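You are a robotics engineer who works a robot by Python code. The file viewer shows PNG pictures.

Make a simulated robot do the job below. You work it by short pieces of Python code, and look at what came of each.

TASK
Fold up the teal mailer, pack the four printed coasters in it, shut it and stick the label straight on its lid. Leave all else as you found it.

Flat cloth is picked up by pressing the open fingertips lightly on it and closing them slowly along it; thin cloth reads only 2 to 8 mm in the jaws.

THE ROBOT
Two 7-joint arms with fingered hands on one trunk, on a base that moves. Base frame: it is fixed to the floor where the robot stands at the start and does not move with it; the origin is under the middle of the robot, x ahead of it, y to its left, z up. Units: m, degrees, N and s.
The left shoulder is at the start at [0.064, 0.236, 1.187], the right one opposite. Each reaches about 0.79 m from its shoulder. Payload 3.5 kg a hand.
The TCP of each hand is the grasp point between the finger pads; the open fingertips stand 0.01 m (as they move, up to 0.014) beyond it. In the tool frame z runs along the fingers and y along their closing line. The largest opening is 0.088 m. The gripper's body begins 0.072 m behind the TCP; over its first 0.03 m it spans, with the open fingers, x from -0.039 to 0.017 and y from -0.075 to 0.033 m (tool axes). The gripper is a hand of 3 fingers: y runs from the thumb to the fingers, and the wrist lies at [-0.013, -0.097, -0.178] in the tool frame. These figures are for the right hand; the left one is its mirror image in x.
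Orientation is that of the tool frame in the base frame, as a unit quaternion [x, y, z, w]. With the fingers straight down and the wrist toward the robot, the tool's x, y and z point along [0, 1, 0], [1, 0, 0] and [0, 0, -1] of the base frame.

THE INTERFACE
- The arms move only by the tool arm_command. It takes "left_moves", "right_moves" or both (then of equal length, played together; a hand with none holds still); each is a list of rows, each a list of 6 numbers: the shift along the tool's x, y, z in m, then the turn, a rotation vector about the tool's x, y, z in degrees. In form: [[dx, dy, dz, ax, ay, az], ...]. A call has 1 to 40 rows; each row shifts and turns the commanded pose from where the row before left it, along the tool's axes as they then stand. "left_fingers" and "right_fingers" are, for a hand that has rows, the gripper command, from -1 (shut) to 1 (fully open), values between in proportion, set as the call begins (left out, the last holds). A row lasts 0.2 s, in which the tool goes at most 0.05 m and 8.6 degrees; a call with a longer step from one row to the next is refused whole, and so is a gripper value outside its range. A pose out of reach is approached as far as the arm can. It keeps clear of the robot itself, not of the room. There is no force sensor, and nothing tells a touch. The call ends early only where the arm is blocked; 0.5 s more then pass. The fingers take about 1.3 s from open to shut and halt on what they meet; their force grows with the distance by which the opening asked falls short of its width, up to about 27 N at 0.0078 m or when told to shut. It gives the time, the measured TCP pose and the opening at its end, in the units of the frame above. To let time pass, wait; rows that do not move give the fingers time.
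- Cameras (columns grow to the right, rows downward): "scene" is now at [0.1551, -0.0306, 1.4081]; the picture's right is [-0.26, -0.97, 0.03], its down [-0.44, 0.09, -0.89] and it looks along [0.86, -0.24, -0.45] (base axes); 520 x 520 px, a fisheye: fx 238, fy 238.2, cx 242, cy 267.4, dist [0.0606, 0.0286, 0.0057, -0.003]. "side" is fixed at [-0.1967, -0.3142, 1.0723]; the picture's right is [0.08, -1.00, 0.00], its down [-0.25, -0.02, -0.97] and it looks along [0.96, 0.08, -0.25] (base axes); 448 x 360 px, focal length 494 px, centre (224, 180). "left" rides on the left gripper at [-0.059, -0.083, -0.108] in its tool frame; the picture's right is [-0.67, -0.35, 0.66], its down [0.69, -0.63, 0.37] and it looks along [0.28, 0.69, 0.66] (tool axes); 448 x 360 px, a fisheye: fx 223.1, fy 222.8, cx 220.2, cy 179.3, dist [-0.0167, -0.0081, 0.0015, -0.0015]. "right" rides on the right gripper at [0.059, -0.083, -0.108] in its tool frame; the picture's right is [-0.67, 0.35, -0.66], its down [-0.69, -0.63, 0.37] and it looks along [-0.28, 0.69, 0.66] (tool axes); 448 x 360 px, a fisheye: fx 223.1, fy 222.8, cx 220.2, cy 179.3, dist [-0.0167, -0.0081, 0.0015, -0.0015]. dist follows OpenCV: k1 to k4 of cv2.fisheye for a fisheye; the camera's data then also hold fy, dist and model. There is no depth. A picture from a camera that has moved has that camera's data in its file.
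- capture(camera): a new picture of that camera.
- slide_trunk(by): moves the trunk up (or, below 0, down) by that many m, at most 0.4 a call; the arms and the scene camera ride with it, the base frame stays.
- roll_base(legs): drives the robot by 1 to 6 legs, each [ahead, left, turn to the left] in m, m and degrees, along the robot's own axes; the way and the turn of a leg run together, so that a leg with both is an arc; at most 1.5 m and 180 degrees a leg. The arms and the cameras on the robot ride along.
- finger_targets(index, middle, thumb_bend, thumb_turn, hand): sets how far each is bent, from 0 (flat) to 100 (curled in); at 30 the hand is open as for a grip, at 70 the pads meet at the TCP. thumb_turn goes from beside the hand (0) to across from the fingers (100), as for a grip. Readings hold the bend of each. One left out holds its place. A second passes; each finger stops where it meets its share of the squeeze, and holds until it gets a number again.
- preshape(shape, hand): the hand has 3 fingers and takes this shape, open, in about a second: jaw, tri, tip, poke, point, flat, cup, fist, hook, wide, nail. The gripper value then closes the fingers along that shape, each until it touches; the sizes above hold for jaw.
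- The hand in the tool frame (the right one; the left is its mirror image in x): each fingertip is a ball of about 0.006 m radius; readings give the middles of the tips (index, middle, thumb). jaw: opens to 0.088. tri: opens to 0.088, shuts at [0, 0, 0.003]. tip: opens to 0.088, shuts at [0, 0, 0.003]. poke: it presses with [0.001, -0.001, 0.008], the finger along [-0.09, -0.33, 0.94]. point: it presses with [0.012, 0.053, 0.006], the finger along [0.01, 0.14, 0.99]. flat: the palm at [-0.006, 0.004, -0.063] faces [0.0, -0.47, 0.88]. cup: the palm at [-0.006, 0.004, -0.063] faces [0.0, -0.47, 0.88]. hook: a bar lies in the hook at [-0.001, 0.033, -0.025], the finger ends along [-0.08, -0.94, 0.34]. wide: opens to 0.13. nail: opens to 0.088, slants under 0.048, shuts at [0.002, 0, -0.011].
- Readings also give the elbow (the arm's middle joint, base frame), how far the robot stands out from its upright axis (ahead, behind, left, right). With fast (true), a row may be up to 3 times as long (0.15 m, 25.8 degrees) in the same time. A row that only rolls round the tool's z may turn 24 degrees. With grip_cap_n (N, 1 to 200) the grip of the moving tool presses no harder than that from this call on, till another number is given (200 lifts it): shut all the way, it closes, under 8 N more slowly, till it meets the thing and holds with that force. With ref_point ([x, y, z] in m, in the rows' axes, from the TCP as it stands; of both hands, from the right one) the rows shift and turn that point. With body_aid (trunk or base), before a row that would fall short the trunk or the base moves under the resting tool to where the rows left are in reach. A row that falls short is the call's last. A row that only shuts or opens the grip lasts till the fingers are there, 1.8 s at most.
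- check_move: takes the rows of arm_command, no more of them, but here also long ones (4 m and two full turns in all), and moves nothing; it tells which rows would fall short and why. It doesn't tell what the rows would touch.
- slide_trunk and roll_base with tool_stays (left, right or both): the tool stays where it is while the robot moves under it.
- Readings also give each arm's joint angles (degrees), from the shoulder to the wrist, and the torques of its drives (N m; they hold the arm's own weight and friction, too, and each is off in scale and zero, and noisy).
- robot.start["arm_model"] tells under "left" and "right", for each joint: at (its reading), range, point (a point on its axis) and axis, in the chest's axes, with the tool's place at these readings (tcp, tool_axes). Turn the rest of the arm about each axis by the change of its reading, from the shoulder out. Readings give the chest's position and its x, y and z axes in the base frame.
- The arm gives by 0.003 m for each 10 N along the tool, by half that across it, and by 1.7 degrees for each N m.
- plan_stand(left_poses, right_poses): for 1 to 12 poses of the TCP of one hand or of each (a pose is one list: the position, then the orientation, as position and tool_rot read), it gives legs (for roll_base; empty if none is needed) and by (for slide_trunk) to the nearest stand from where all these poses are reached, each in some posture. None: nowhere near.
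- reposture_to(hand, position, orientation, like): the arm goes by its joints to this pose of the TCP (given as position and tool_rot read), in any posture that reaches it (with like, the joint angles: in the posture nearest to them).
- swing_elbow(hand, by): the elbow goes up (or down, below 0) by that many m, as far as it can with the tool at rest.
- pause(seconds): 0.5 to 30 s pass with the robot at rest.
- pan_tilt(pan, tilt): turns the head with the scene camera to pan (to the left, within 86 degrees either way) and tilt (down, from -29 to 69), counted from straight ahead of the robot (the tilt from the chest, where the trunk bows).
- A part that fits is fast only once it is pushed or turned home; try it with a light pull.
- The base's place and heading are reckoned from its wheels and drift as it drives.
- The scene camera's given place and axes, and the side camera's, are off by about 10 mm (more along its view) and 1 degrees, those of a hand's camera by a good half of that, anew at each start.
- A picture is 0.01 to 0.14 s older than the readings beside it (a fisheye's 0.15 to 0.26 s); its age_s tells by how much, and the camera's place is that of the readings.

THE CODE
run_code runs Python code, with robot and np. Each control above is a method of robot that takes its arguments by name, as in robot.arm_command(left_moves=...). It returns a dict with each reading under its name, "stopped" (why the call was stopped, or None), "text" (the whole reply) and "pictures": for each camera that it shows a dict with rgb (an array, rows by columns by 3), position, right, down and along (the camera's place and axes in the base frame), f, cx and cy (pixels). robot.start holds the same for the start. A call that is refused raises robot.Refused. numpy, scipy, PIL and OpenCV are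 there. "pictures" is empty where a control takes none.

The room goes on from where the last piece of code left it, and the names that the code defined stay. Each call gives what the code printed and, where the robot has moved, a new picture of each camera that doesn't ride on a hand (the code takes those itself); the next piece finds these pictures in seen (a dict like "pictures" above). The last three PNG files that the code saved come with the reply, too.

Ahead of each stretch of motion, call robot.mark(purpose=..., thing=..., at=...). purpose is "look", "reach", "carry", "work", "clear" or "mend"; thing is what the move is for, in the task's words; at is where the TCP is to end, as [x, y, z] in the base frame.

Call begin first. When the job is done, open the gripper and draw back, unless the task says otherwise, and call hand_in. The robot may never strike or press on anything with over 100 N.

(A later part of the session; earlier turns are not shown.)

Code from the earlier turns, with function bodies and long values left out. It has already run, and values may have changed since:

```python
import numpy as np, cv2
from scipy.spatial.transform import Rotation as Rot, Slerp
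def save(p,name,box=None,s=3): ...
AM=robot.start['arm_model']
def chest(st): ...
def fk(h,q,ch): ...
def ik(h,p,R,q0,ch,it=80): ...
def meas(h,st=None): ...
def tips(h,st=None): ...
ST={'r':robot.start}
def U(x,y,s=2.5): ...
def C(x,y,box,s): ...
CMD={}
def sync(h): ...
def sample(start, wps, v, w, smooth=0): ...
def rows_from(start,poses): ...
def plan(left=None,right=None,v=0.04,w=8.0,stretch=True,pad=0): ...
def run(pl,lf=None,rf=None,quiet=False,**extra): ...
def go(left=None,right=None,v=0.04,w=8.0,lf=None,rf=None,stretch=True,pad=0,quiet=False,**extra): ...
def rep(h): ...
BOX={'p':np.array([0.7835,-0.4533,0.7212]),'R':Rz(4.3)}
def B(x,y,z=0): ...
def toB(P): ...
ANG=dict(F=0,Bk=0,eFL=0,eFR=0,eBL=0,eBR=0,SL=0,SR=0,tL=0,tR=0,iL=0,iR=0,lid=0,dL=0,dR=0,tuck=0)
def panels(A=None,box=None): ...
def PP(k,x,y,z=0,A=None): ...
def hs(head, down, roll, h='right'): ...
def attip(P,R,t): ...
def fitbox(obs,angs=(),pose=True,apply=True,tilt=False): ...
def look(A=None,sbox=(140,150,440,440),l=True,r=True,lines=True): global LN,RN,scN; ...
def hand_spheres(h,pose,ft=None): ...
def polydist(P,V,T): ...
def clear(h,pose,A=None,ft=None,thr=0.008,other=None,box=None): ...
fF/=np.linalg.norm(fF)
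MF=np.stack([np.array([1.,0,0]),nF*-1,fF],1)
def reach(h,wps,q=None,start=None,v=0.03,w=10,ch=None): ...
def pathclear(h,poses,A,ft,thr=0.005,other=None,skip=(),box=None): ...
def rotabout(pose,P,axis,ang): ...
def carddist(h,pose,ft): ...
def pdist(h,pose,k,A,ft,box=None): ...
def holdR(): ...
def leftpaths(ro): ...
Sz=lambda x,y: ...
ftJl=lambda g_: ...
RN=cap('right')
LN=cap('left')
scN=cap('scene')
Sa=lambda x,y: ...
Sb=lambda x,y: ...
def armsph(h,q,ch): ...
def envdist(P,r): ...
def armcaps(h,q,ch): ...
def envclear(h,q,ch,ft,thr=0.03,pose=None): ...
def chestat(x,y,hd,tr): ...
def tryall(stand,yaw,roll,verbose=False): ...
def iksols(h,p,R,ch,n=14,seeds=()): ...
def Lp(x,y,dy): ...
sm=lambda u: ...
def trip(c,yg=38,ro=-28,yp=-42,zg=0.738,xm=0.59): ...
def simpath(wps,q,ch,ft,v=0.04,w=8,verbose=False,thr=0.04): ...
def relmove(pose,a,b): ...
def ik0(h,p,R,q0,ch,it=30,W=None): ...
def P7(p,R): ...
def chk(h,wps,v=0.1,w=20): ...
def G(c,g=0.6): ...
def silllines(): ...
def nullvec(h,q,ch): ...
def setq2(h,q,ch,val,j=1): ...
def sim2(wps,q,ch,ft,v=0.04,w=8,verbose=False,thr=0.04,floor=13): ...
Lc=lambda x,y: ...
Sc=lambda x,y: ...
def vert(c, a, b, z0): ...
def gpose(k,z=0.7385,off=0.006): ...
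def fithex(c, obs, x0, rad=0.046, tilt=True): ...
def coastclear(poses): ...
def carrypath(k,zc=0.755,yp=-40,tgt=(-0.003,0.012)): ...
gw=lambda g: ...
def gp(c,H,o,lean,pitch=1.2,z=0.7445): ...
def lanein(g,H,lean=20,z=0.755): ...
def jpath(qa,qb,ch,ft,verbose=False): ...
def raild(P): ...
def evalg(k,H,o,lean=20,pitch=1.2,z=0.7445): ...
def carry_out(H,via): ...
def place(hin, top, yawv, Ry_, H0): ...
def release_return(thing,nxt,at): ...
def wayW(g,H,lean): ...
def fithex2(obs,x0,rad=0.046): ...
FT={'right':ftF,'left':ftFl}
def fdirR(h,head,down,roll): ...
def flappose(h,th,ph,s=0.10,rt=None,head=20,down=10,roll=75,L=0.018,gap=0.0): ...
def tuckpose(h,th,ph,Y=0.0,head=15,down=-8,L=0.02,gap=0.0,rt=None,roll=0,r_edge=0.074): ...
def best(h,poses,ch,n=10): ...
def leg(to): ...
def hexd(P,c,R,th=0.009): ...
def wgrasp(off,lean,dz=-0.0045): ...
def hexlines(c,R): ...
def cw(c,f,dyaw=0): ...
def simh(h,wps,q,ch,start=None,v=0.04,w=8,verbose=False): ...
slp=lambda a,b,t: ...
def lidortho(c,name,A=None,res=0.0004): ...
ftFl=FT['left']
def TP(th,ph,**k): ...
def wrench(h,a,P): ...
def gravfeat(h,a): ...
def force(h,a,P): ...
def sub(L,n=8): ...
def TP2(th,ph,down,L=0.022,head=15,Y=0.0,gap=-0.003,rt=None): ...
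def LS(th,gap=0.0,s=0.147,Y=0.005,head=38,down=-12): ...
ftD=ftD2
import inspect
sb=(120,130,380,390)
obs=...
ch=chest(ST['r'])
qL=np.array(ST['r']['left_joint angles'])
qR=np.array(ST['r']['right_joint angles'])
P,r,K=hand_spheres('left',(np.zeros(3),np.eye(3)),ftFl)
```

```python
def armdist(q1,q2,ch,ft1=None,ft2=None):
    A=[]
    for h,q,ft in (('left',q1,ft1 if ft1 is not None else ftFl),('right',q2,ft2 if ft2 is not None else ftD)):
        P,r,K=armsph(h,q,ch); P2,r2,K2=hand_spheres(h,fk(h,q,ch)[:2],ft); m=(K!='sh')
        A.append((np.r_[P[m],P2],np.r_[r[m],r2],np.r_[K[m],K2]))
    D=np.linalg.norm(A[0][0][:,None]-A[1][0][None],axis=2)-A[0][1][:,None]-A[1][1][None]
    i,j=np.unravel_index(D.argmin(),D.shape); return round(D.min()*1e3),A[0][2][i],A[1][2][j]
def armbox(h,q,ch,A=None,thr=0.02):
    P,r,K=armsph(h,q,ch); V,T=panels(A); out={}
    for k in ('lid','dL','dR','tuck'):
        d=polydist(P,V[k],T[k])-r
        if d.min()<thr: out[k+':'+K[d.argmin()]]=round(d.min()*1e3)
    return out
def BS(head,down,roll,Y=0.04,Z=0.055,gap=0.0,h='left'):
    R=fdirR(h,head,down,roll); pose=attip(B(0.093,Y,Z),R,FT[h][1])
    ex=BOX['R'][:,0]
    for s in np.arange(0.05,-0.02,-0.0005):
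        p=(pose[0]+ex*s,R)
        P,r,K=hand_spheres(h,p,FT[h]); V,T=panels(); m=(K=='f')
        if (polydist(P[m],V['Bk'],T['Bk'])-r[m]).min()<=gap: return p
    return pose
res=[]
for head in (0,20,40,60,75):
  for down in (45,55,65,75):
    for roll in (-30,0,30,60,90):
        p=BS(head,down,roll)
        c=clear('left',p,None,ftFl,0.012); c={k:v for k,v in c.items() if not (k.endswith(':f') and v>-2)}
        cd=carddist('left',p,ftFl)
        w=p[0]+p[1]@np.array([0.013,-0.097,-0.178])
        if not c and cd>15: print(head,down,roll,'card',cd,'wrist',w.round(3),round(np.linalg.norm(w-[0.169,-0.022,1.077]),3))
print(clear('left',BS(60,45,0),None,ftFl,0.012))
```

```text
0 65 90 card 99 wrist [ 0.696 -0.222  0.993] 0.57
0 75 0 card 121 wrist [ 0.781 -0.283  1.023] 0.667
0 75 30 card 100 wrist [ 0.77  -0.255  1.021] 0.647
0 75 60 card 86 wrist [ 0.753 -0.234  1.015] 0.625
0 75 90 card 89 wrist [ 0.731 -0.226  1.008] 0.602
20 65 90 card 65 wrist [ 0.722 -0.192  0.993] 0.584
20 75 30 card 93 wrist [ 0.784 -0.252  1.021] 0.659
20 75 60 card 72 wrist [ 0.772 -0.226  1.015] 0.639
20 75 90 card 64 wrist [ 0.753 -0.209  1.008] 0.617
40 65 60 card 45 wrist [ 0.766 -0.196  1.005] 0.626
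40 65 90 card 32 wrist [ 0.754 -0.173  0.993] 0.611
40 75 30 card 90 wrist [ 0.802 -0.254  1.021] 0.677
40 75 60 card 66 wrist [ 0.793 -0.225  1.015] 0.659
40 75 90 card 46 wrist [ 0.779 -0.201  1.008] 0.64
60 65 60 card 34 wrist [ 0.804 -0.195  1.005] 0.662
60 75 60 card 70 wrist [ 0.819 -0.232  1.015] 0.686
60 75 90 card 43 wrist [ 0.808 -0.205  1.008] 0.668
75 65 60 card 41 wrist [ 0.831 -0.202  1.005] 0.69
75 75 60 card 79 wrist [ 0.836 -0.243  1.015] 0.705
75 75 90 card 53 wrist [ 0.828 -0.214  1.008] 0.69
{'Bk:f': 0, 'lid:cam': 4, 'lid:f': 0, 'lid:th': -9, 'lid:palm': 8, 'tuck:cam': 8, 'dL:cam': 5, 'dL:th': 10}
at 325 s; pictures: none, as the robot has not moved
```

```python
for head in (-10,0,10,20):
  for down in (56,60,65):
    for roll in (80,95,110):
        p=BS(head,down,roll,Y=0.04)
        c=clear('left',p,None,ftFl,0.012); c={k:v for k,v in c.items() if k!='Bk:f'}
        w1=(CMD['left'][0]+np.array([-0.0,0.0,0.16]),slp(CMD['left'][1],p[1],0.5))
        w2=(p[0]+np.array([0.0,0,0.09]),p[1])
        mg,jm,Q=simh('left',[w1,w2,p],qL,ch)
        e=np.linalg.norm(fk('left',Q[-1],ch)[0]-p[0])
        print(head,down,roll,c,mg,jm,Q[-1].round().astype(int),round(e*1e3),armdist(Q[-1],qR,ch),armbox('left',Q[-1],ch),envclear('left',Q[-1],ch,ftFl))
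```

```text
-10 56 80 {'lid:f': 0, 'lid:ring': -3, 'lid:palm': 4, 'lid:wrist': 10, 'tuck:ring': -2, 'tuck:wrist': 10} 3 13 [ 73  18 -39  58  64 -72 144] 0 (54, np.str_('wrist'), np.str_('f')) {} {}
-10 56 95 {'lid:f': 0, 'lid:ring': -7, 'lid:palm': 6, 'lid:wrist': 3, 'tuck:ring': -7, 'tuck:wrist': 3} 1 12 [ 69  15 -32  61  52 -70 156] 0 (46, np.str_('wrist'), np.str_('f')) {'lid:wr': 18, 'tuck:fo': 15} {}
-10 56 110 {'lid:f': 0, 'lid:ring': -11, 'lid:palm': 7, 'lid:wrist': -2, 'tuck:ring': -11, 'tuck:wrist': -2} -1 11 [ 66  10 -24  62  38 -68 168] 0 (36, np.str_('wrist'), np.str_('f')) {'lid:wr': 13, 'tuck:fo': 6} {}
-10 60 80 {'lid:f': 0, 'lid:ring': 9, 'lid:palm': 8, 'tuck:ring': 9} 3 14 [ 76  18 -39  54  70 -74 142] 0 (66, np.str_('wrist'), np.str_('f')) {} {}
-10 60 95 {'lid:f': 0, 'lid:ring': 4, 'lid:palm': 9, 'tuck:ring': 4} 1 12 [ 72  15 -33  57  58 -72 156] 0 (58, np.str_('wrist'), np.str_('f')) {} {}
-10 60 110 {'lid:f': 0, 'lid:ring': 0, 'lid:palm': 11, 'lid:wrist': 6, 'tuck:ring': 0, 'tuck:wrist': 6} -2 12 [ 68  10 -25  59  44 -70 169] 0 (47, np.str_('wrist'), np.str_('f')) {'lid:wr': 20, 'tuck:fo': 13} {}
-10 65 80 {'lid:f': 0} 4 14 [ 80  17 -40  46  78 -76 140] 0 (82, np.str_('wrist'), np.str_('f')) {} {}
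-10 65 95 {'lid:f': 0} 2 13 [ 76  15 -34  51  65 -74 155] 0 (72, np.str_('wrist'), np.str_('f')) {} {}
-10 65 110 {'lid:f': 0} -3 12 [ 72  11 -26  54  51 -73 169] 0 (62, np.str_('wrist'), np.str_('f')) {} {}
0 56 80 {'lid:f': 0, 'lid:ring': -1, 'lid:palm': 3, 'lid:wrist': 11, 'tuck:ring': -1, 'tuck:wrist': 10} 5 13 [ 74  22 -42  59  75 -69 130] 0 (71, np.str_('wrist'), np.str_('f')) {} {}
0 56 95 {'lid:f': 0, 'lid:ring': -6, 'lid:palm': 5, 'lid:wrist': 3, 'tuck:ring': -5, 'tuck:wrist': 3} 3 12 [ 70  20 -36  61  65 -66 144] 0 (63, np.str_('wrist'), np.str_('f')) {'lid:wr': 17, 'tuck:wr': 17} {}
0 56 110 {'lid:f': 0, 'lid:ring': -10, 'lid:palm': 6, 'lid:wrist': -3, 'tuck:ring': -10, 'tuck:wrist': -3, 'dL:wrist': 11} 2 11 [ 66  16 -29  63  53 -64 157] 0 (54, np.str_('wrist'), np.str_('f')) {'lid:wr': 11, 'tuck:wr': 10} {}
0 60 80 {'lid:f': 0, 'lid:ring': 10, 'lid:palm': 7, 'tuck:ring': 10} 5 14 [ 77  21 -43  54  81 -72 129] 0 (81, np.str_('ring'), np.str_('f')) {} {}
0 60 95 {'lid:f': 0, 'lid:ring': 5, 'lid:palm': 8, 'tuck:ring': 5} 4 12 [ 73  20 -37  57  70 -69 143] 0 (74, np.str_('wrist'), np.str_('f')) {} {}
0 60 110 {'lid:f': 0, 'lid:ring': 1, 'lid:palm': 10, 'lid:wrist': 6, 'tuck:ring': 1, 'tuck:wrist': 6} 2 11 [ 69  16 -30  60  58 -67 158] 0 (64, np.str_('wrist'), np.str_('f')) {'lid:wr': 19, 'tuck:wr': 19} {}
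0 65 80 {'lid:f': 0} 5 15 [ 81  19 -44  45  88 -75 127] 0 (92, np.str_('ring'), np.str_('f')) {} {}
0 65 95 {'lid:f': 0} 4 13 [ 77  19 -38  51  77 -72 142] 0 (87, np.str_('wrist'), np.str_('f')) {} {}
0 65 110 {'lid:f': 0} 2 12 [ 73  16 -31  54  65 -70 158] 0 (78, np.str_('wrist'), np.str_('f')) {} {}
10 56 80 {'lid:f': 0, 'lid:ring': 2, 'lid:palm': 3, 'tuck:ring': 3, 'dL:ring': 11} 6 13 [ 75  25 -46  57  88 -68 116] 0 (88, np.str_('ring'), np.str_('f')) {} {}
10 56 95 {'lid:f': 0, 'lid:ring': -2, 'lid:palm': 4, 'lid:wrist': 4, 'tuck:ring': -2, 'tuck:wrist': 4, 'dL:ring': 7, 'dL:wrist': 9} 6 12 [ 71  24 -40  60  79 -63 129] 0 (84, np.str_('wrist'), np.str_('f')) {'lid:wr': 16, 'tuck:wr': 17} {}
10 56 110 {'lid:f': 0, 'lid:ring': -7, 'lid:palm': 5, 'lid:wrist': -3, 'tuck:ring': -7, 'tuck:wrist': -3, 'dL:ring': 3, 'dL:wrist': 2} 4 11 [ 68  21 -34  62  68 -61 143] 0 (76, np.str_('wrist'), np.str_('f')) {'lid:wr': 9, 'dL:wr': 15, 'tuck:wr': 10} {}
10 60 80 {'lid:f': 0, 'lid:palm': 7} 6 14 [ 78  24 -46  51  93 -72 115] 0 (94, np.str_('ring'), np.str_('f')) {} {}
10 60 95 {'lid:f': 0, 'lid:ring': 8, 'lid:palm': 8, 'tuck:ring': 9} 6 13 [ 74  23 -41  55  84 -67 129] 0 (91, np.str_('ring'), np.str_('f')) {} {}
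10 60 110 {'lid:f': 0, 'lid:ring': 3, 'lid:palm': 9, 'lid:wrist': 7, 'tuck:ring': 4, 'tuck:wrist': 7, 'dL:wrist': 12} 4 11 [ 71  21 -35  59  73 -64 144] 0 (83, np.str_('wrist'), np.str_('f')) {'lid:wr': 18, 'tuck:wr': 19} {}
10 65 80 {'lid:f': 0} 7 16 [ 83  21 -47  41  99 -76 113] 0 (103, np.str_('ring'), np.str_('f')) {} {}
10 65 95 {'lid:f': 0} 6 14 [ 79  21 -42  48  90 -72 128] 0 (99, np.str_('ring'), np.str_('f')) {} {}
10 65 110 {'lid:f': 0} 4 12 [ 75  20 -36  52  79 -68 144] 0 (94, np.str_('wrist'), np.str_('f')) {} {}
20 56 80 {'lid:f': 0, 'lid:ring': 8, 'lid:palm': 3, 'tuck:ring': 9, 'dL:ring': 9} 8 14 [ 78  27 -49  52 101 -69 100] 0 (104, np.str_('ring'), np.str_('f')) {} {}
20 56 95 {'lid:f': 0, 'lid:ring': 3, 'lid:palm': 4, 'lid:wrist': 9, 'tuck:ring': 4, 'tuck:wrist': 11, 'dL:ring': 4} 7 12 [ 74  27 -44  56  94 -63 113] 0 (103, np.str_('ring'), np.str_('f')) {} {}
20 56 110 {'lid:f': 0, 'lid:ring': -2, 'lid:palm': 6, 'lid:wrist': 1, 'tuck:ring': -1, 'tuck:wrist': 3, 'dL:ring': -1, 'dL:wrist': 4} 7 11 [ 70  25 -39  59  85 -59 127] 0 (99, np.str_('wrist'), np.str_('f')) {'lid:wr': 14, 'dL:wr': 18, 'tuck:wr': 17} {}
20 60 80 {'lid:f': 0, 'lid:palm': 7} 8 15 [ 81  25 -50  46 105 -74 100] 0 (109, np.str_('ring'), np.str_('f')) {} {}
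20 60 95 {'lid:f': 0, 'lid:palm': 8} 7 13 [ 77  25 -45  51  98 -68 114] 0 (107, np.str_('ring'), np.str_('f')) {} {}
20 60 110 {'lid:f': 0, 'lid:ring': 8, 'lid:palm': 9, 'lid:wrist': 11, 'tuck:ring': 10, 'dL:ring': 10} 6 12 [ 73  24 -40  55  89 -63 128] 0 (103, np.str_('ring'), np.str_('f')) {} {}
20 65 80 {'lid:f': 0} 8 17 [ 86  20 -51  34 110 -79  98] 0 (115, np.str_('ring'), np.str_('f')) {} {}
20 65 95 {'lid:f': 0} 7 15 [ 81  22 -46  42 103 -73 113] 0 (112, np.str_('ring'), np.str_('f')) {} {}
20 65 110 {'lid:f': 0} 6 13 [ 77  22 -41  48  93 -68 129] 0 (108, np.str_('ring'), np.str_('f')) {} {}
at 325 s; pictures: none, as the robot has not moved
```

```python
def TPs(h,X,Y,Z,head,down,roll,i=1,ft=None):
    return attip(B(X,Y,Z),fdirR(h,head,down,roll),(FT[h] if ft is None else ft)[i])
def fullcheck(h,wps,A=None,ft=None,v=0.04,w=8,start=None,q=None,qo=None,ch=None,thr=0.012,verbose=False):
    ch=ch or chest(ST['r']); o='left' if h=='right' else 'right'
    q=np.array(ST['r'][h+'_joint angles'] if q is None else q); qo=np.array(ST['r'][o+'_joint angles'] if qo is None else qo)
    ft=FT[h] if ft is None else ft; start=start or CMD[h]
    mg,jm,Q=simh(h,wps,q,ch,start,v,w); f,T=sample(start,wps,v,w); n=len(Q); out={}; ad=(999,)
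    for i in range(n):
        p=f(T*(i+1)/n); Ai=A(i/(n-1)) if callable(A) else A
        d=dict(clear(h,p,Ai,ft,thr)); d.update(envclear(h,Q[i],ch,ft,0.025,p)); d.update(armbox(h,Q[i],ch,Ai,thr))
        for k,x in d.items():
            if k not in out or x<out[k][0]: out[k]=(x,i)
        a=armdist(Q[i],qo,ch) if h=='left' else armdist(qo,Q[i],ch)
        if a[0]<ad[0]: ad=(a[0],str(a[1]),str(a[2]),i)
        if verbose: print(i,toB(p[0]+p[1]@ft[1]).round(3),Q[i].round().astype(int))
    print(h,'rows',n,'margin',mg,'jump',jm,'qend',Q[-1].round().astype(int),'arms',ad,out); return Q
print('left tip',toB(tips('left')[1]).round(3),'right tips',[toB(t).round(3) for t in tips('right')])
T=panels()[1]['tuck']; print('on tuck',[((t-T[1])@T[0]).round(4) for t in tips('right')])
pS=BS(10,64,85,Y=0.035,gap=0.008); print(toB(pS[0]+pS[1]@ftFl[1]))
wl=[TPs('left',-0.095,0.145,0.14,42,-14,5),TPs('left',-0.075,0.15,0.205,40,-14,20),TPs('left',-0.02,0.12,0.235,32,5,45),TPs('left',0.06,0.07,0.20,20,35,70),TPs('left',0.108,0.04,0.12,12,58,83),pS]
Q=fullcheck('left',wl,verbose=True)
```

```text
left tip [-0.099  0.106  0.151] right tips [array([-0.09 ,  0.005,  0.188]), array([-0.077, -0.011,  0.181]), array([-0.129,  0.018,  0.198])]
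on tuck [array([ 0.3767,  0.0051, -0.0127]), array([ 0.3653, -0.0111, -0.0042]), array([ 0.4154,  0.0178, -0.0268])]
[0.111 0.035 0.055]
0 [-0.097  0.133  0.143] [ 21  64 -36 120   5  -9  57]
1 [-0.089  0.147  0.16 ] [ 22  67 -36 117   7   1  59]
2 [-0.078  0.149  0.196] [ 27  72 -38 118  14   2  65]
3 [-0.063  0.145  0.212] [ 35  76 -43 120  21  -1  73]
4 [-0.048  0.137  0.22 ] [ 45  78 -50 120  29  -5  80]
5 [-0.035  0.13   0.227] [ 57  80 -59 120  38  -8  85]
6 [-0.023  0.122  0.234] [ 71  81 -70 119  49  -9  87]
7 [-0.006  0.114  0.23 ] [ 78  78 -76 117  58 -13  91]
8 [0.011 0.105 0.224] [ 83  75 -78 114  66 -18  96]
9 [0.027 0.096 0.217] [ 88  71 -80 110  74 -23  99]
10 [0.041 0.087 0.21 ] [ 91  67 -82 105  83 -27 102]
11 [0.053 0.077 0.204] [ 94  63 -83 100  92 -31 105]
12 [0.065 0.068 0.192] [ 96  58 -83  93  99 -35 107]
13 [0.079 0.061 0.17 ] [ 97  52 -84  85 105 -39 110]
14 [0.092 0.053 0.149] [ 98  46 -85  75 112 -44 112]
15 [0.103 0.044 0.128] [ 98  39 -84  63 119 -50 113]
16 [0.109 0.038 0.096] [ 96  32 -84  52 124 -54 112]
17 [0.111 0.035 0.055] [ 93  25 -82  39 128 -57 108]
left rows 18 margin 24 jump 22 qend [ 93  25 -82  39 128 -57 108] arms (104, 'ring', 'f', 17) {'Bk:f': (8, 17), 'lid:f': (8, 17)}
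at 325 s; pictures: none, as the robot has not moved
```

```python
robot.mark(purpose='reach',thing='teal mailer (back wall, as a stop)',at=pS[0].round(3).tolist())
wl2=wl[:-1]+[(pS[0],pS[1],0.03)]
go(left=wl2,v=0.045,w=8.4)
look(sbox=sb)
```

```text
left t=329.4 p [ 0.7601 -0.3401  0.8427] err mm [1.6 0.7 0.2] rot [0.  0.3 0. ] gap 0.0 bend [0.0, 0.0, 32.0, 0.0] q [94, 26, -83, 41, 128, -57, 109]
at 329 s; pictures: scene, side, a.png, b.png, c.png
```

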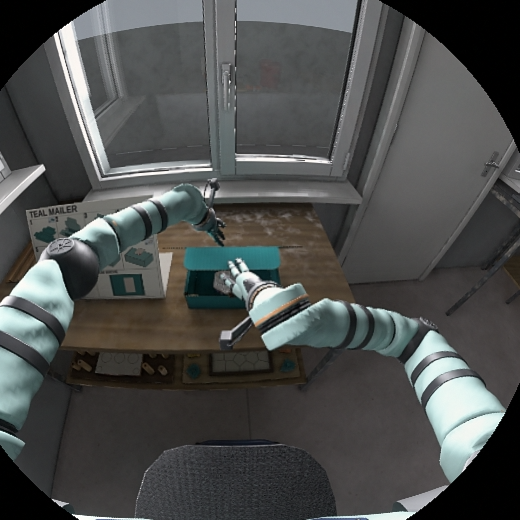

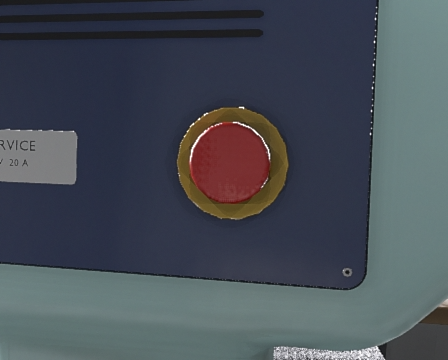

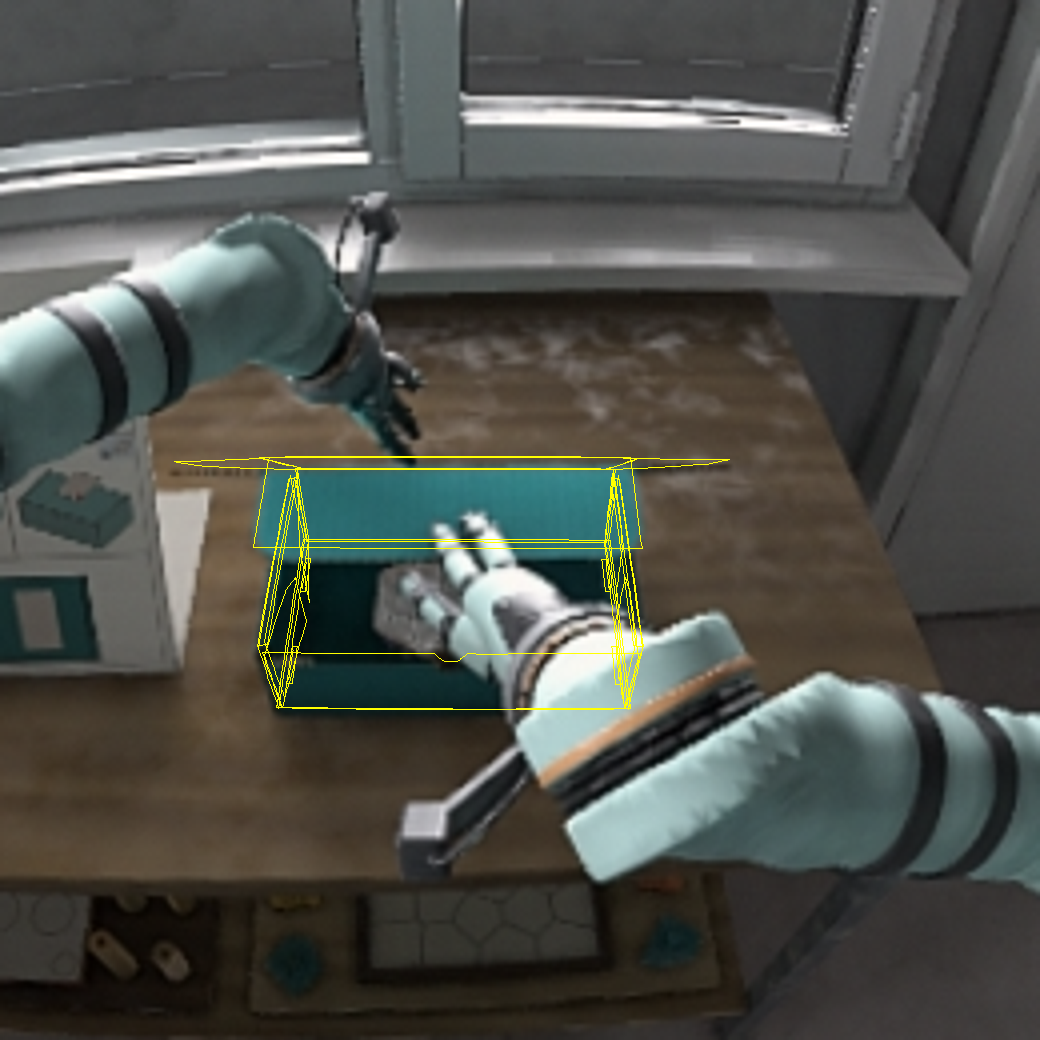

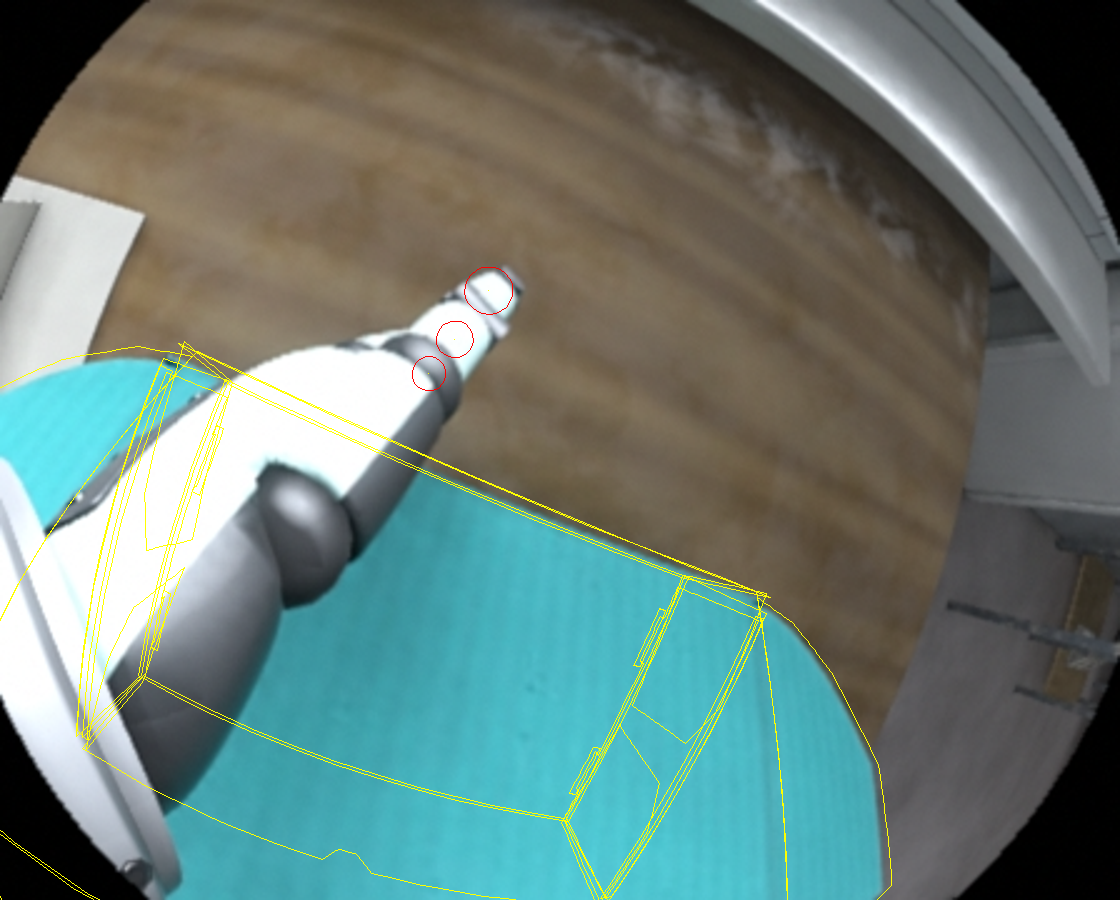

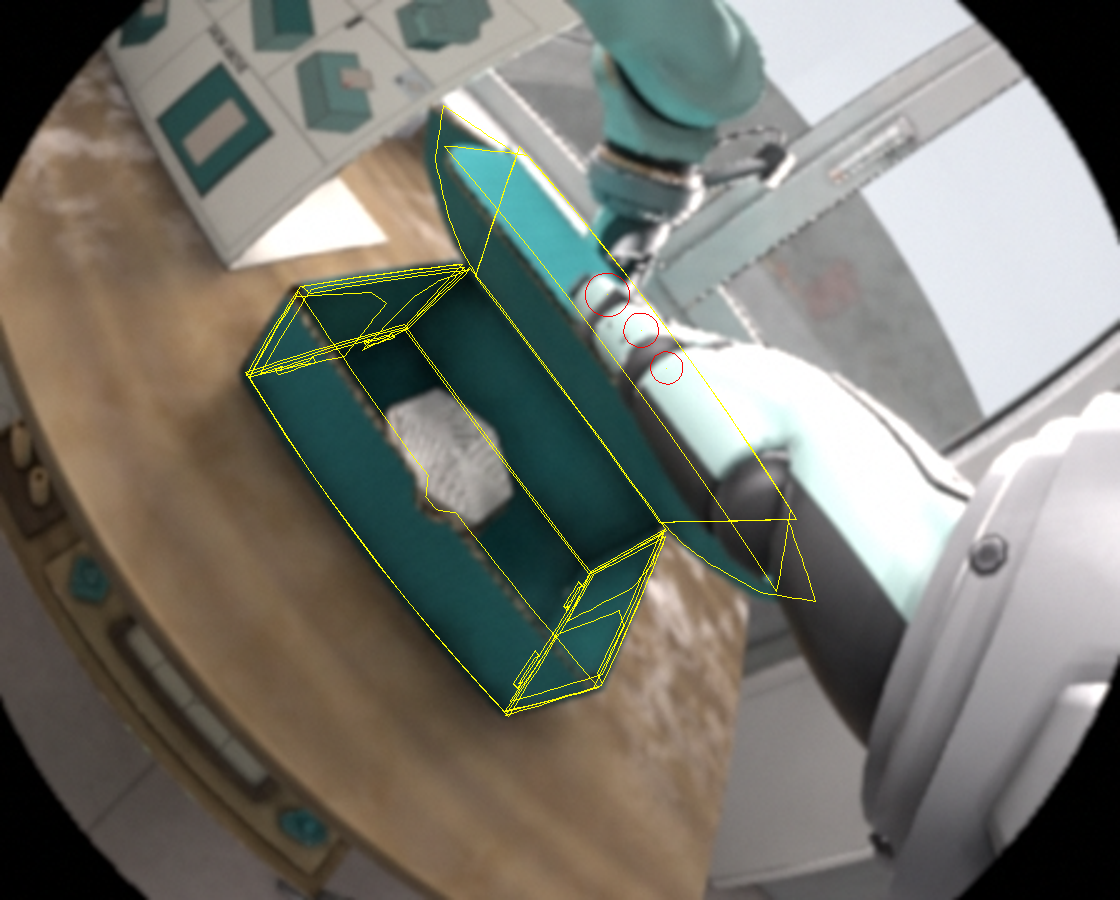

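```python
rep('right'); print(ST['r']['right_fingertips'], ST['r']['chest position'])
save(scN,'a.png',box=(150,220,320,330),s=7); save(RN,'b.png',box=(150,20,330,260),s=5)
print([toB(t).round(4) for t in tips('right')],[toB(t).round(4) for t in tips('left')])
```

```text
right t=329.4 p [ 0.5292 -0.3246  0.8722] err mm [ 0.2 -2.1  3.4] rot [ 0.1 -0.5  0.1] gap 0.0004 bend [0.0, 1.0, 70.0, 0.0] q [60, 33, -52, 128, 57, -119, 105]
[[0.0103, 0.0817, -0.022], [-0.009, 0.0885, -0.0163], [0.0331, 0.0483, -0.0392]] [0.1001, -0.2597, 1.0869]
[array([-0.0859,  0.0045,  0.1893]), array([-0.0732, -0.0121,  0.1852]), array([-0.127 ,  0.0168,  0.1988])] [array([0.1247, 0.0334, 0.0715]), array([0.1129, 0.0365, 0.0554]), array([0.1307, 0.0314, 0.116 ])]
at 329 s; pictures: a.png, b.png
```

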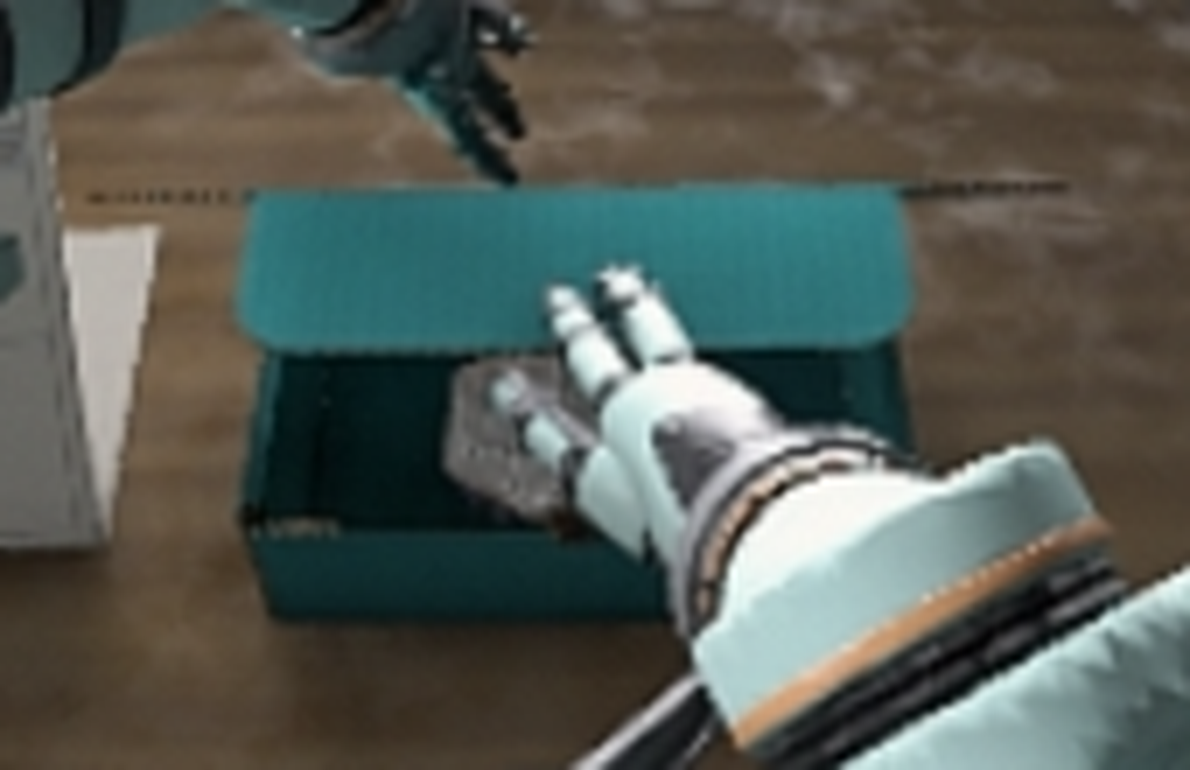

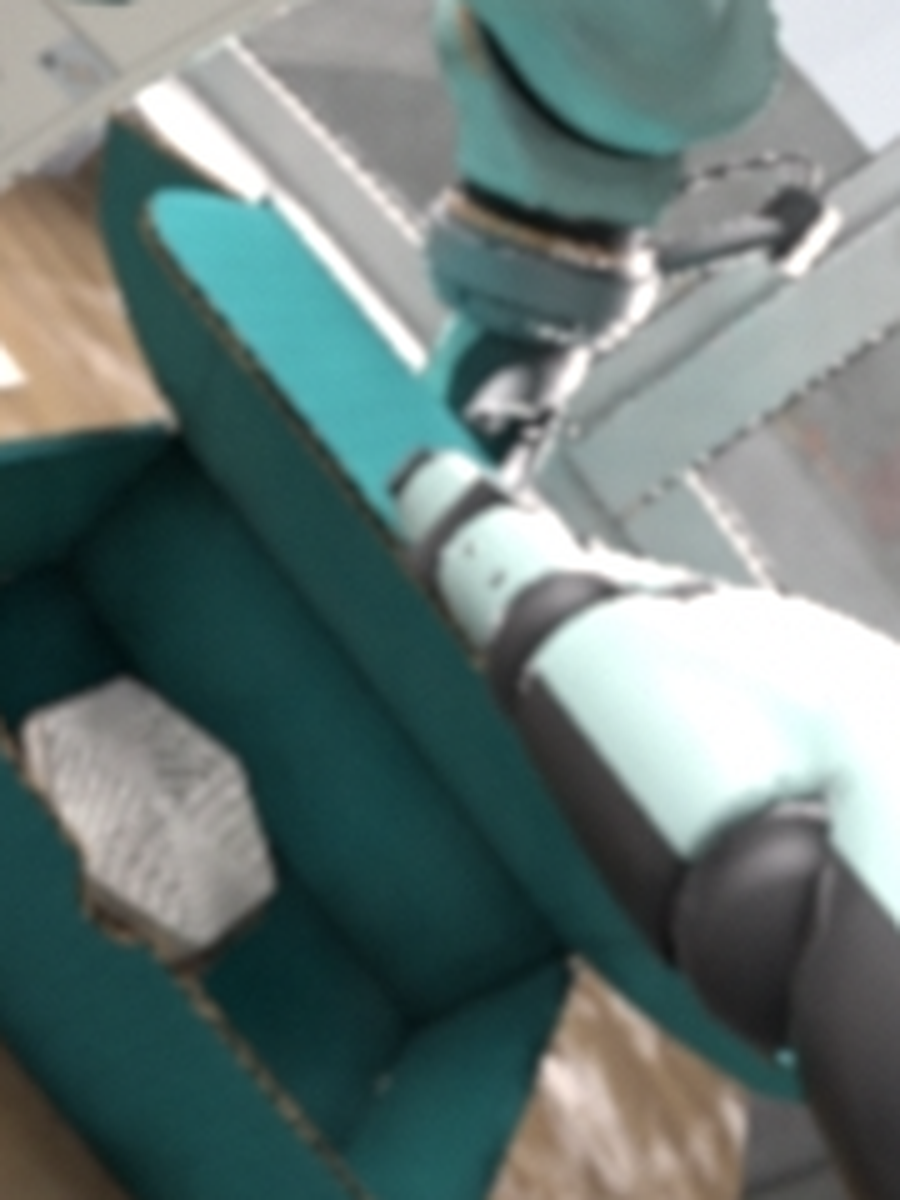

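```python
b1=(150,220,320,330); b2=(150,20,330,260)
obs=[(RN,'FL',U(298,293)),(RN,'FR',U(594,690)),(RN,'bLn',U(244,375)),(RN,'bRn',U(507,716)),(RN,'hR',U(662,531)),(RN,'hL',U(468,268)),
(RN,'dL1',C(118,117,b2,5)),(RN,'liL',C(268,204,b2,5)),(RN,'tcL',C(152,205,b2,5)),
(LN,'dR1',U(886,888)),(LN,'hR',U(757,603)),
(scN,'dL1',C(85,199,b1,7)),(scN,'dR1',C(1072,187,b1,7)),(scN,'liL',C(250,192,b1,7)),(scN,'liR',C(903,185,b1,7)),(scN,'tcL',C(252,338,b1,7)),(scN,'tcR',C(903,328,b1,7))]
fitbox(obs,angs=('F','Bk','lid','tuck'))
T=panels()[1]['tuck']; print('on tuck',[((t-T[1])@T[0]).round(4) for t in tips('right')])
print(clear('left',meas('left'),None,ftFl,0.03))
```

```text
pose [ 0.686  -0.3167 -5.7949] {'F': np.float64(85.2), 'Bk': np.float64(85.9), 'lid': np.float64(49.7), 'tuck': np.float64(47.1)} res [-1.   0.3  2.2 -0.4  0.1  1.3 -0.5 -0.3  1.6 -0.3 -0.7 -0.7 -0.1 -0.9  1.6  0.1 -0.2  0.  -1.1  1.1  4.2 -0.5  1.  -0.3 -0.6 -0.1  0.   0.   0.1
  0.4 -0.4 -0.6 -0.2  0.2]
on tuck [array([ 0.3671,  0.0053, -0.0122]), array([ 0.3548, -0.0113, -0.0075]), array([ 0.4076,  0.0181, -0.0236])]
{'Bk:f': 12, 'lid:f': 12, 'lid:palm': 23}
at 329 s; pictures: none, as the robot has not moved
```

```python
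def lidfor(al): return 180-ANG['Bk']-al
def tucktip(al,ph,r,Y): return PP('tuck',0.309+r,Y,-0.0075,{'lid':lidfor(al),'tuck':ph})
ex=BOX['R'][:,0]; ey=BOX['R'][:,1]
tipR=np.array(ST['r']['right_fingertips'][1]); Rr=CMD['right'][1]; errR=meas('right')[0]-CMD['right'][0]
print(tucktip(44.4,47.1,0.0458,-0.0113)-tips('right')[1])
steps=[(42,48,0.046,0.0,0.005,0),(40,50,0.046,0.0,0.010,1),(39,53,0.046,0.001,0.015,2),(39,62,0.045,0.006,0.021,4),(39,73,0.045,0.013,0.028,6),(39,85,0.044,0.020,0.036,8),(39,98,0.043,0.027,0.043,10),(39,111,0.042,0.034,0.050,12),(39,123,0.041,0.039,0.055,14),(39,131,0.041,0.042,0.058,15)]
pr=[];pl_=[]
for al,ph,r,db,dl,up in steps:
    side=-ey*0.02*db/0.042
    R=Rot.from_rotvec(-ey*np.radians(up)).as_matrix()@Rr
    p=attip(tucktip(al,ph,r,-0.0113)-ex*db+side-errR,R,tipR); pr.append(p)
    pl_.append((CMD['left'][0]-ex*dl+side,CMD['left'][1]))
    bx={'p':BOX['p']-ex*db+side,'R':BOX['R']}
    print(al,ph,toB(p[0]+R@tipR).round(3),clear('right',p,{'lid':lidfor(al),'tuck':ph},ftD,0.008,box=bx),clear('left',pl_[-1],{'lid':lidfor(al),'tuck':ph},ftFl,0.008,box=bx))
print(simh('right',pr,ST['r']['right_joint angles'],chest(ST['r']),CMD['right'])[2][-1].round())
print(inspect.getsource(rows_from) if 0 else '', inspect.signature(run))
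x=plan(left=pl_[:2],right=pr[:2]); print(type(x), x.keys() if hasattr(x,'keys') else len(x)); print(x)
```

```text
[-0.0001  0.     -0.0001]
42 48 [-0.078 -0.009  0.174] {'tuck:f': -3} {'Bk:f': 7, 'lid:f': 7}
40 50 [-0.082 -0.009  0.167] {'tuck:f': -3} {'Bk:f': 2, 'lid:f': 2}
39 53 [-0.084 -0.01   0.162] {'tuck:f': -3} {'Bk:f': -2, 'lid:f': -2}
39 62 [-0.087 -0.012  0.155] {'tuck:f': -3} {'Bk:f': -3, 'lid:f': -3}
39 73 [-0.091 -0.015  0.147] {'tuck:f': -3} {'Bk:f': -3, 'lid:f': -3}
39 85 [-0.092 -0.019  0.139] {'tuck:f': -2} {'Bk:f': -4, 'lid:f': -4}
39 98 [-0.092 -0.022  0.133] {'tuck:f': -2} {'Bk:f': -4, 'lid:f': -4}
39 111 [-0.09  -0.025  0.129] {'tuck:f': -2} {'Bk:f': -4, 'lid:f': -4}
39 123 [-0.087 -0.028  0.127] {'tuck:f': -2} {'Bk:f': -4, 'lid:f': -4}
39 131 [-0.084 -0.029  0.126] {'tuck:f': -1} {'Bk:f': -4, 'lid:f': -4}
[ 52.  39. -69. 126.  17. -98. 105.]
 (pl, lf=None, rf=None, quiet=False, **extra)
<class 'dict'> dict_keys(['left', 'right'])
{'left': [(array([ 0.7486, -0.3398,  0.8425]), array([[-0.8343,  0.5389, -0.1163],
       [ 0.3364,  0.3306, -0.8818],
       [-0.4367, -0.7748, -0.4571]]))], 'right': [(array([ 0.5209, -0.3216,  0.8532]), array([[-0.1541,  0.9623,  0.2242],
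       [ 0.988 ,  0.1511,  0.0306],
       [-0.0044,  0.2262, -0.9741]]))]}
at 329 s; pictures: none, as the robot has not moved
```

```python
robot.mark(purpose='work',thing='teal mailer (crease the tuck flap)',at=pr[-1][0].round(3).tolist())
run({'left':pl_,'right':pr})
BOX['p']=BOX['p']-ex*0.043-ey*0.02; ANG['lid']=lidfor(39); ANG['tuck']=125
print(ST['r']['right_fingertips'],ST['r']['left_fingertips'])
look(sbox=sb)
```

```text
left t=332.0 p [ 0.7017 -0.3536  0.8461] err mm [2.9 1.3 3.6] rot [ 0.8 -1.3 -0.5] gap 0.0 bend [0.0, 0.0, 32.0, 0.0] q [99, 35, -94, 68, 116, -43, 127]
right t=332.0 p [ 0.5246 -0.3432  0.796 ] err mm [-3.2 -0.7  3. ] rot [ 0.1 -1.   0.4] gap 0.0004 bend [0.0, 0.0, 70.0, 0.0] q [52, 40, -70, 127, 16, -99, 106]
[[0.0103, 0.0827, -0.0236], [-0.0096, 0.09, -0.0207], [0.0331, 0.0483, -0.0392]] [[-0.0096, 0.0811, -0.0216], [0.0013, 0.0908, -0.0184], [-0.0346, 0.0487, -0.0402]]
at 332 s; pictures: scene, side, a.png, b.png, c.png
```

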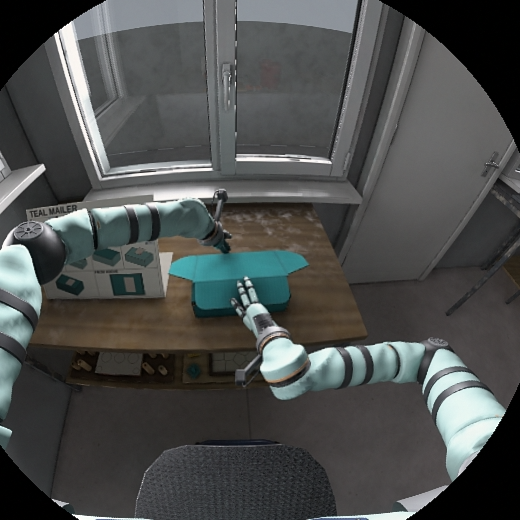

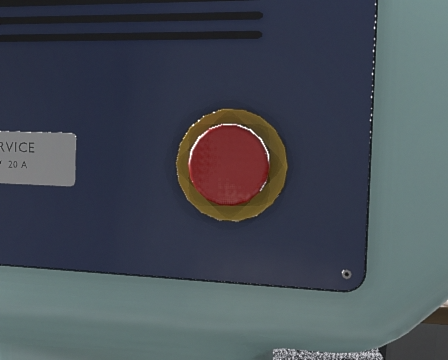

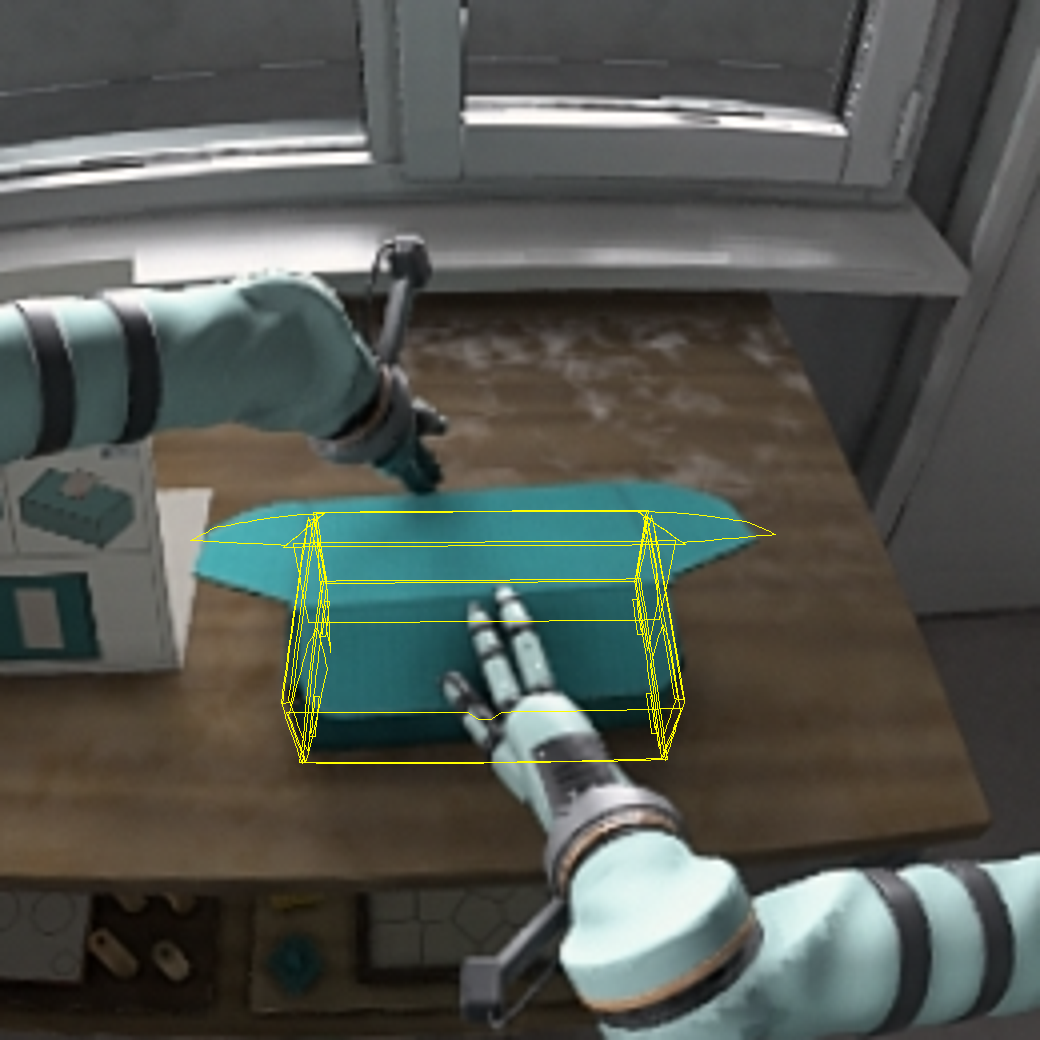

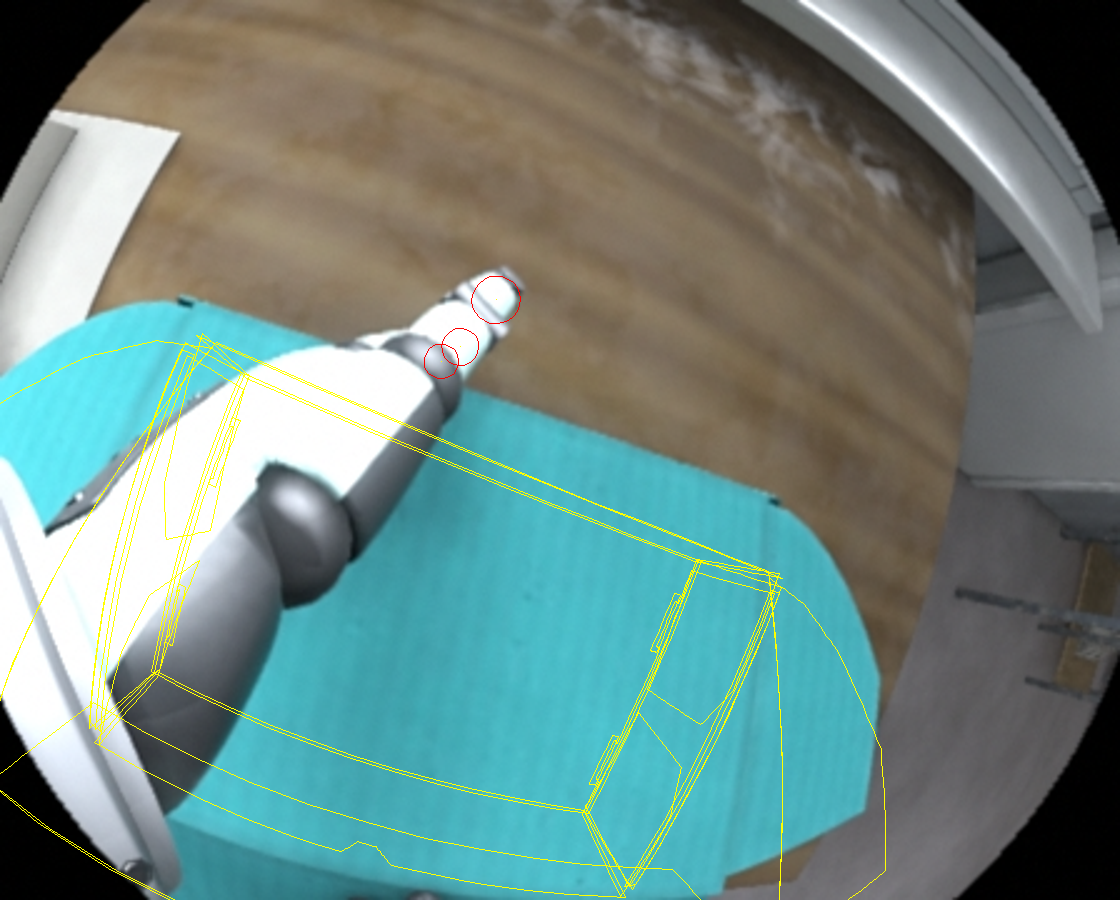

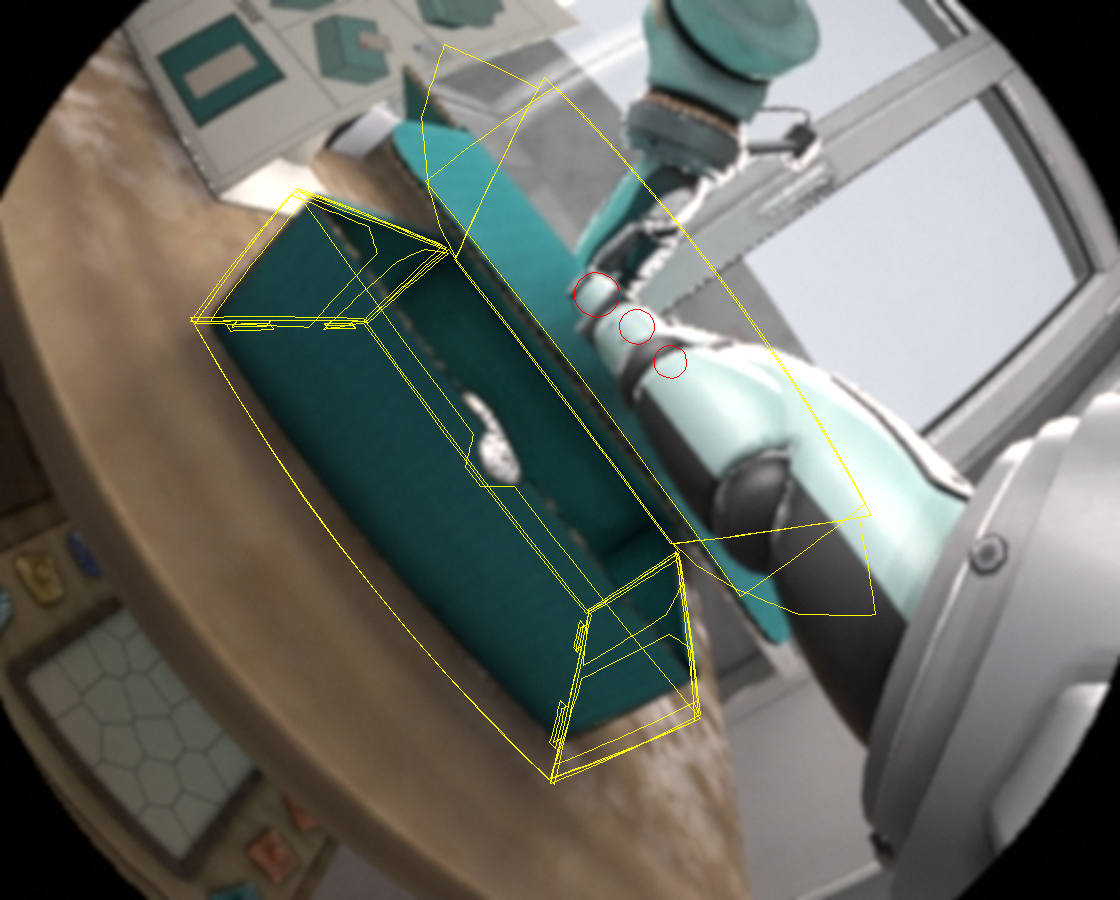

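```python
obs=[(RN,'FL',U(313,199)),(RN,'FR',U(700,676)),(RN,'bLn',U(208,322)),(RN,'bRn',U(553,737)),(RN,'dL1',U(406,66)),(RN,'liL',U(462,131)),(RN,'tcL',U(397,130)),(RN,'tcR',U(780,638)),
(LN,'dR1',U(865,810)),(LN,'hR',U(779,497)),(LN,'hL',U(180,297)),(LN,'liR',U(722,893)),
(scN,'dL1',C(192,574,sb,4)),(scN,'dR1',C(760,545,sb,4)),(scN,'liL',C(297,612,sb,4)),(scN,'liR',C(668,590,sb,4)),(scN,'bLn',C(301,751,sb,4)),(scN,'bRn',C(657,729,sb,4)),(scN,'tcL',C(300,713,sb,4)),(scN,'tcR',C(676,690,sb,4))]
ANG['lid']=72; ANG['tuck']=45
fitbox(obs,angs=('F','Bk','lid','tuck'))
T=panels()[1]['tuck']; print('on tuck',[((t-T[1])@T[0]).round(4) for t in tips('right')])
print([toB(t).round(4) for t in tips('left')]); print(clear('left',meas('left'),None,ftFl,0.03),clear('right',meas('right'),None,ftD,0.03))
print(ST['r']['left_joint torques'],ST['r']['right_joint torques'])
look(sbox=(160,200,340,340))
```

```text
pose [ 0.6621 -0.328  -1.0314] {'F': np.float64(85.0), 'Bk': np.float64(86.1), 'lid': np.float64(70.5), 'tuck': np.float64(41.8)} res [-0.5 -0.7 -1.7 -0.5  0.1  0.3  3.1  0.8 -8.7  1.6  2.9 -3.2 -4.5 -0.6  0.5  0.7 -3.8 -1.   1.9  1.2  0.3 -0.1  0.4 -0.2  0.2  3.4 -1.8  0.3 -0.9
 -2.3 -0.4 -3.5  1.3  0.1  0.4 -1.6  2.5 -2.1 -1.6 -3.5]
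on tuck [array([ 0.3279,  0.0069, -0.0058]), array([ 0.3167, -0.0113, -0.0044]), array([ 0.368 ,  0.0228, -0.0153])]
[array([0.0949, 0.019 , 0.077 ]), array([0.091 , 0.0232, 0.0632]), array([0.0995, 0.0156, 0.1216])]
{'Bk:f': -7, 'lid:f': -8, 'lid:palm': 27} {'lid:f': 0, 'tuck:f': -7, 'tuck:th': 5, 'tuck:palm': 18}
[10.87, -0.59, 1.81, 3.48, 1.52, -0.27, 0.47] [7.65, 3.99, 3.33, 0.8, 0.34, -0.13, -0.03]
at 332 s; pictures: a.png, b.png, c.png
```

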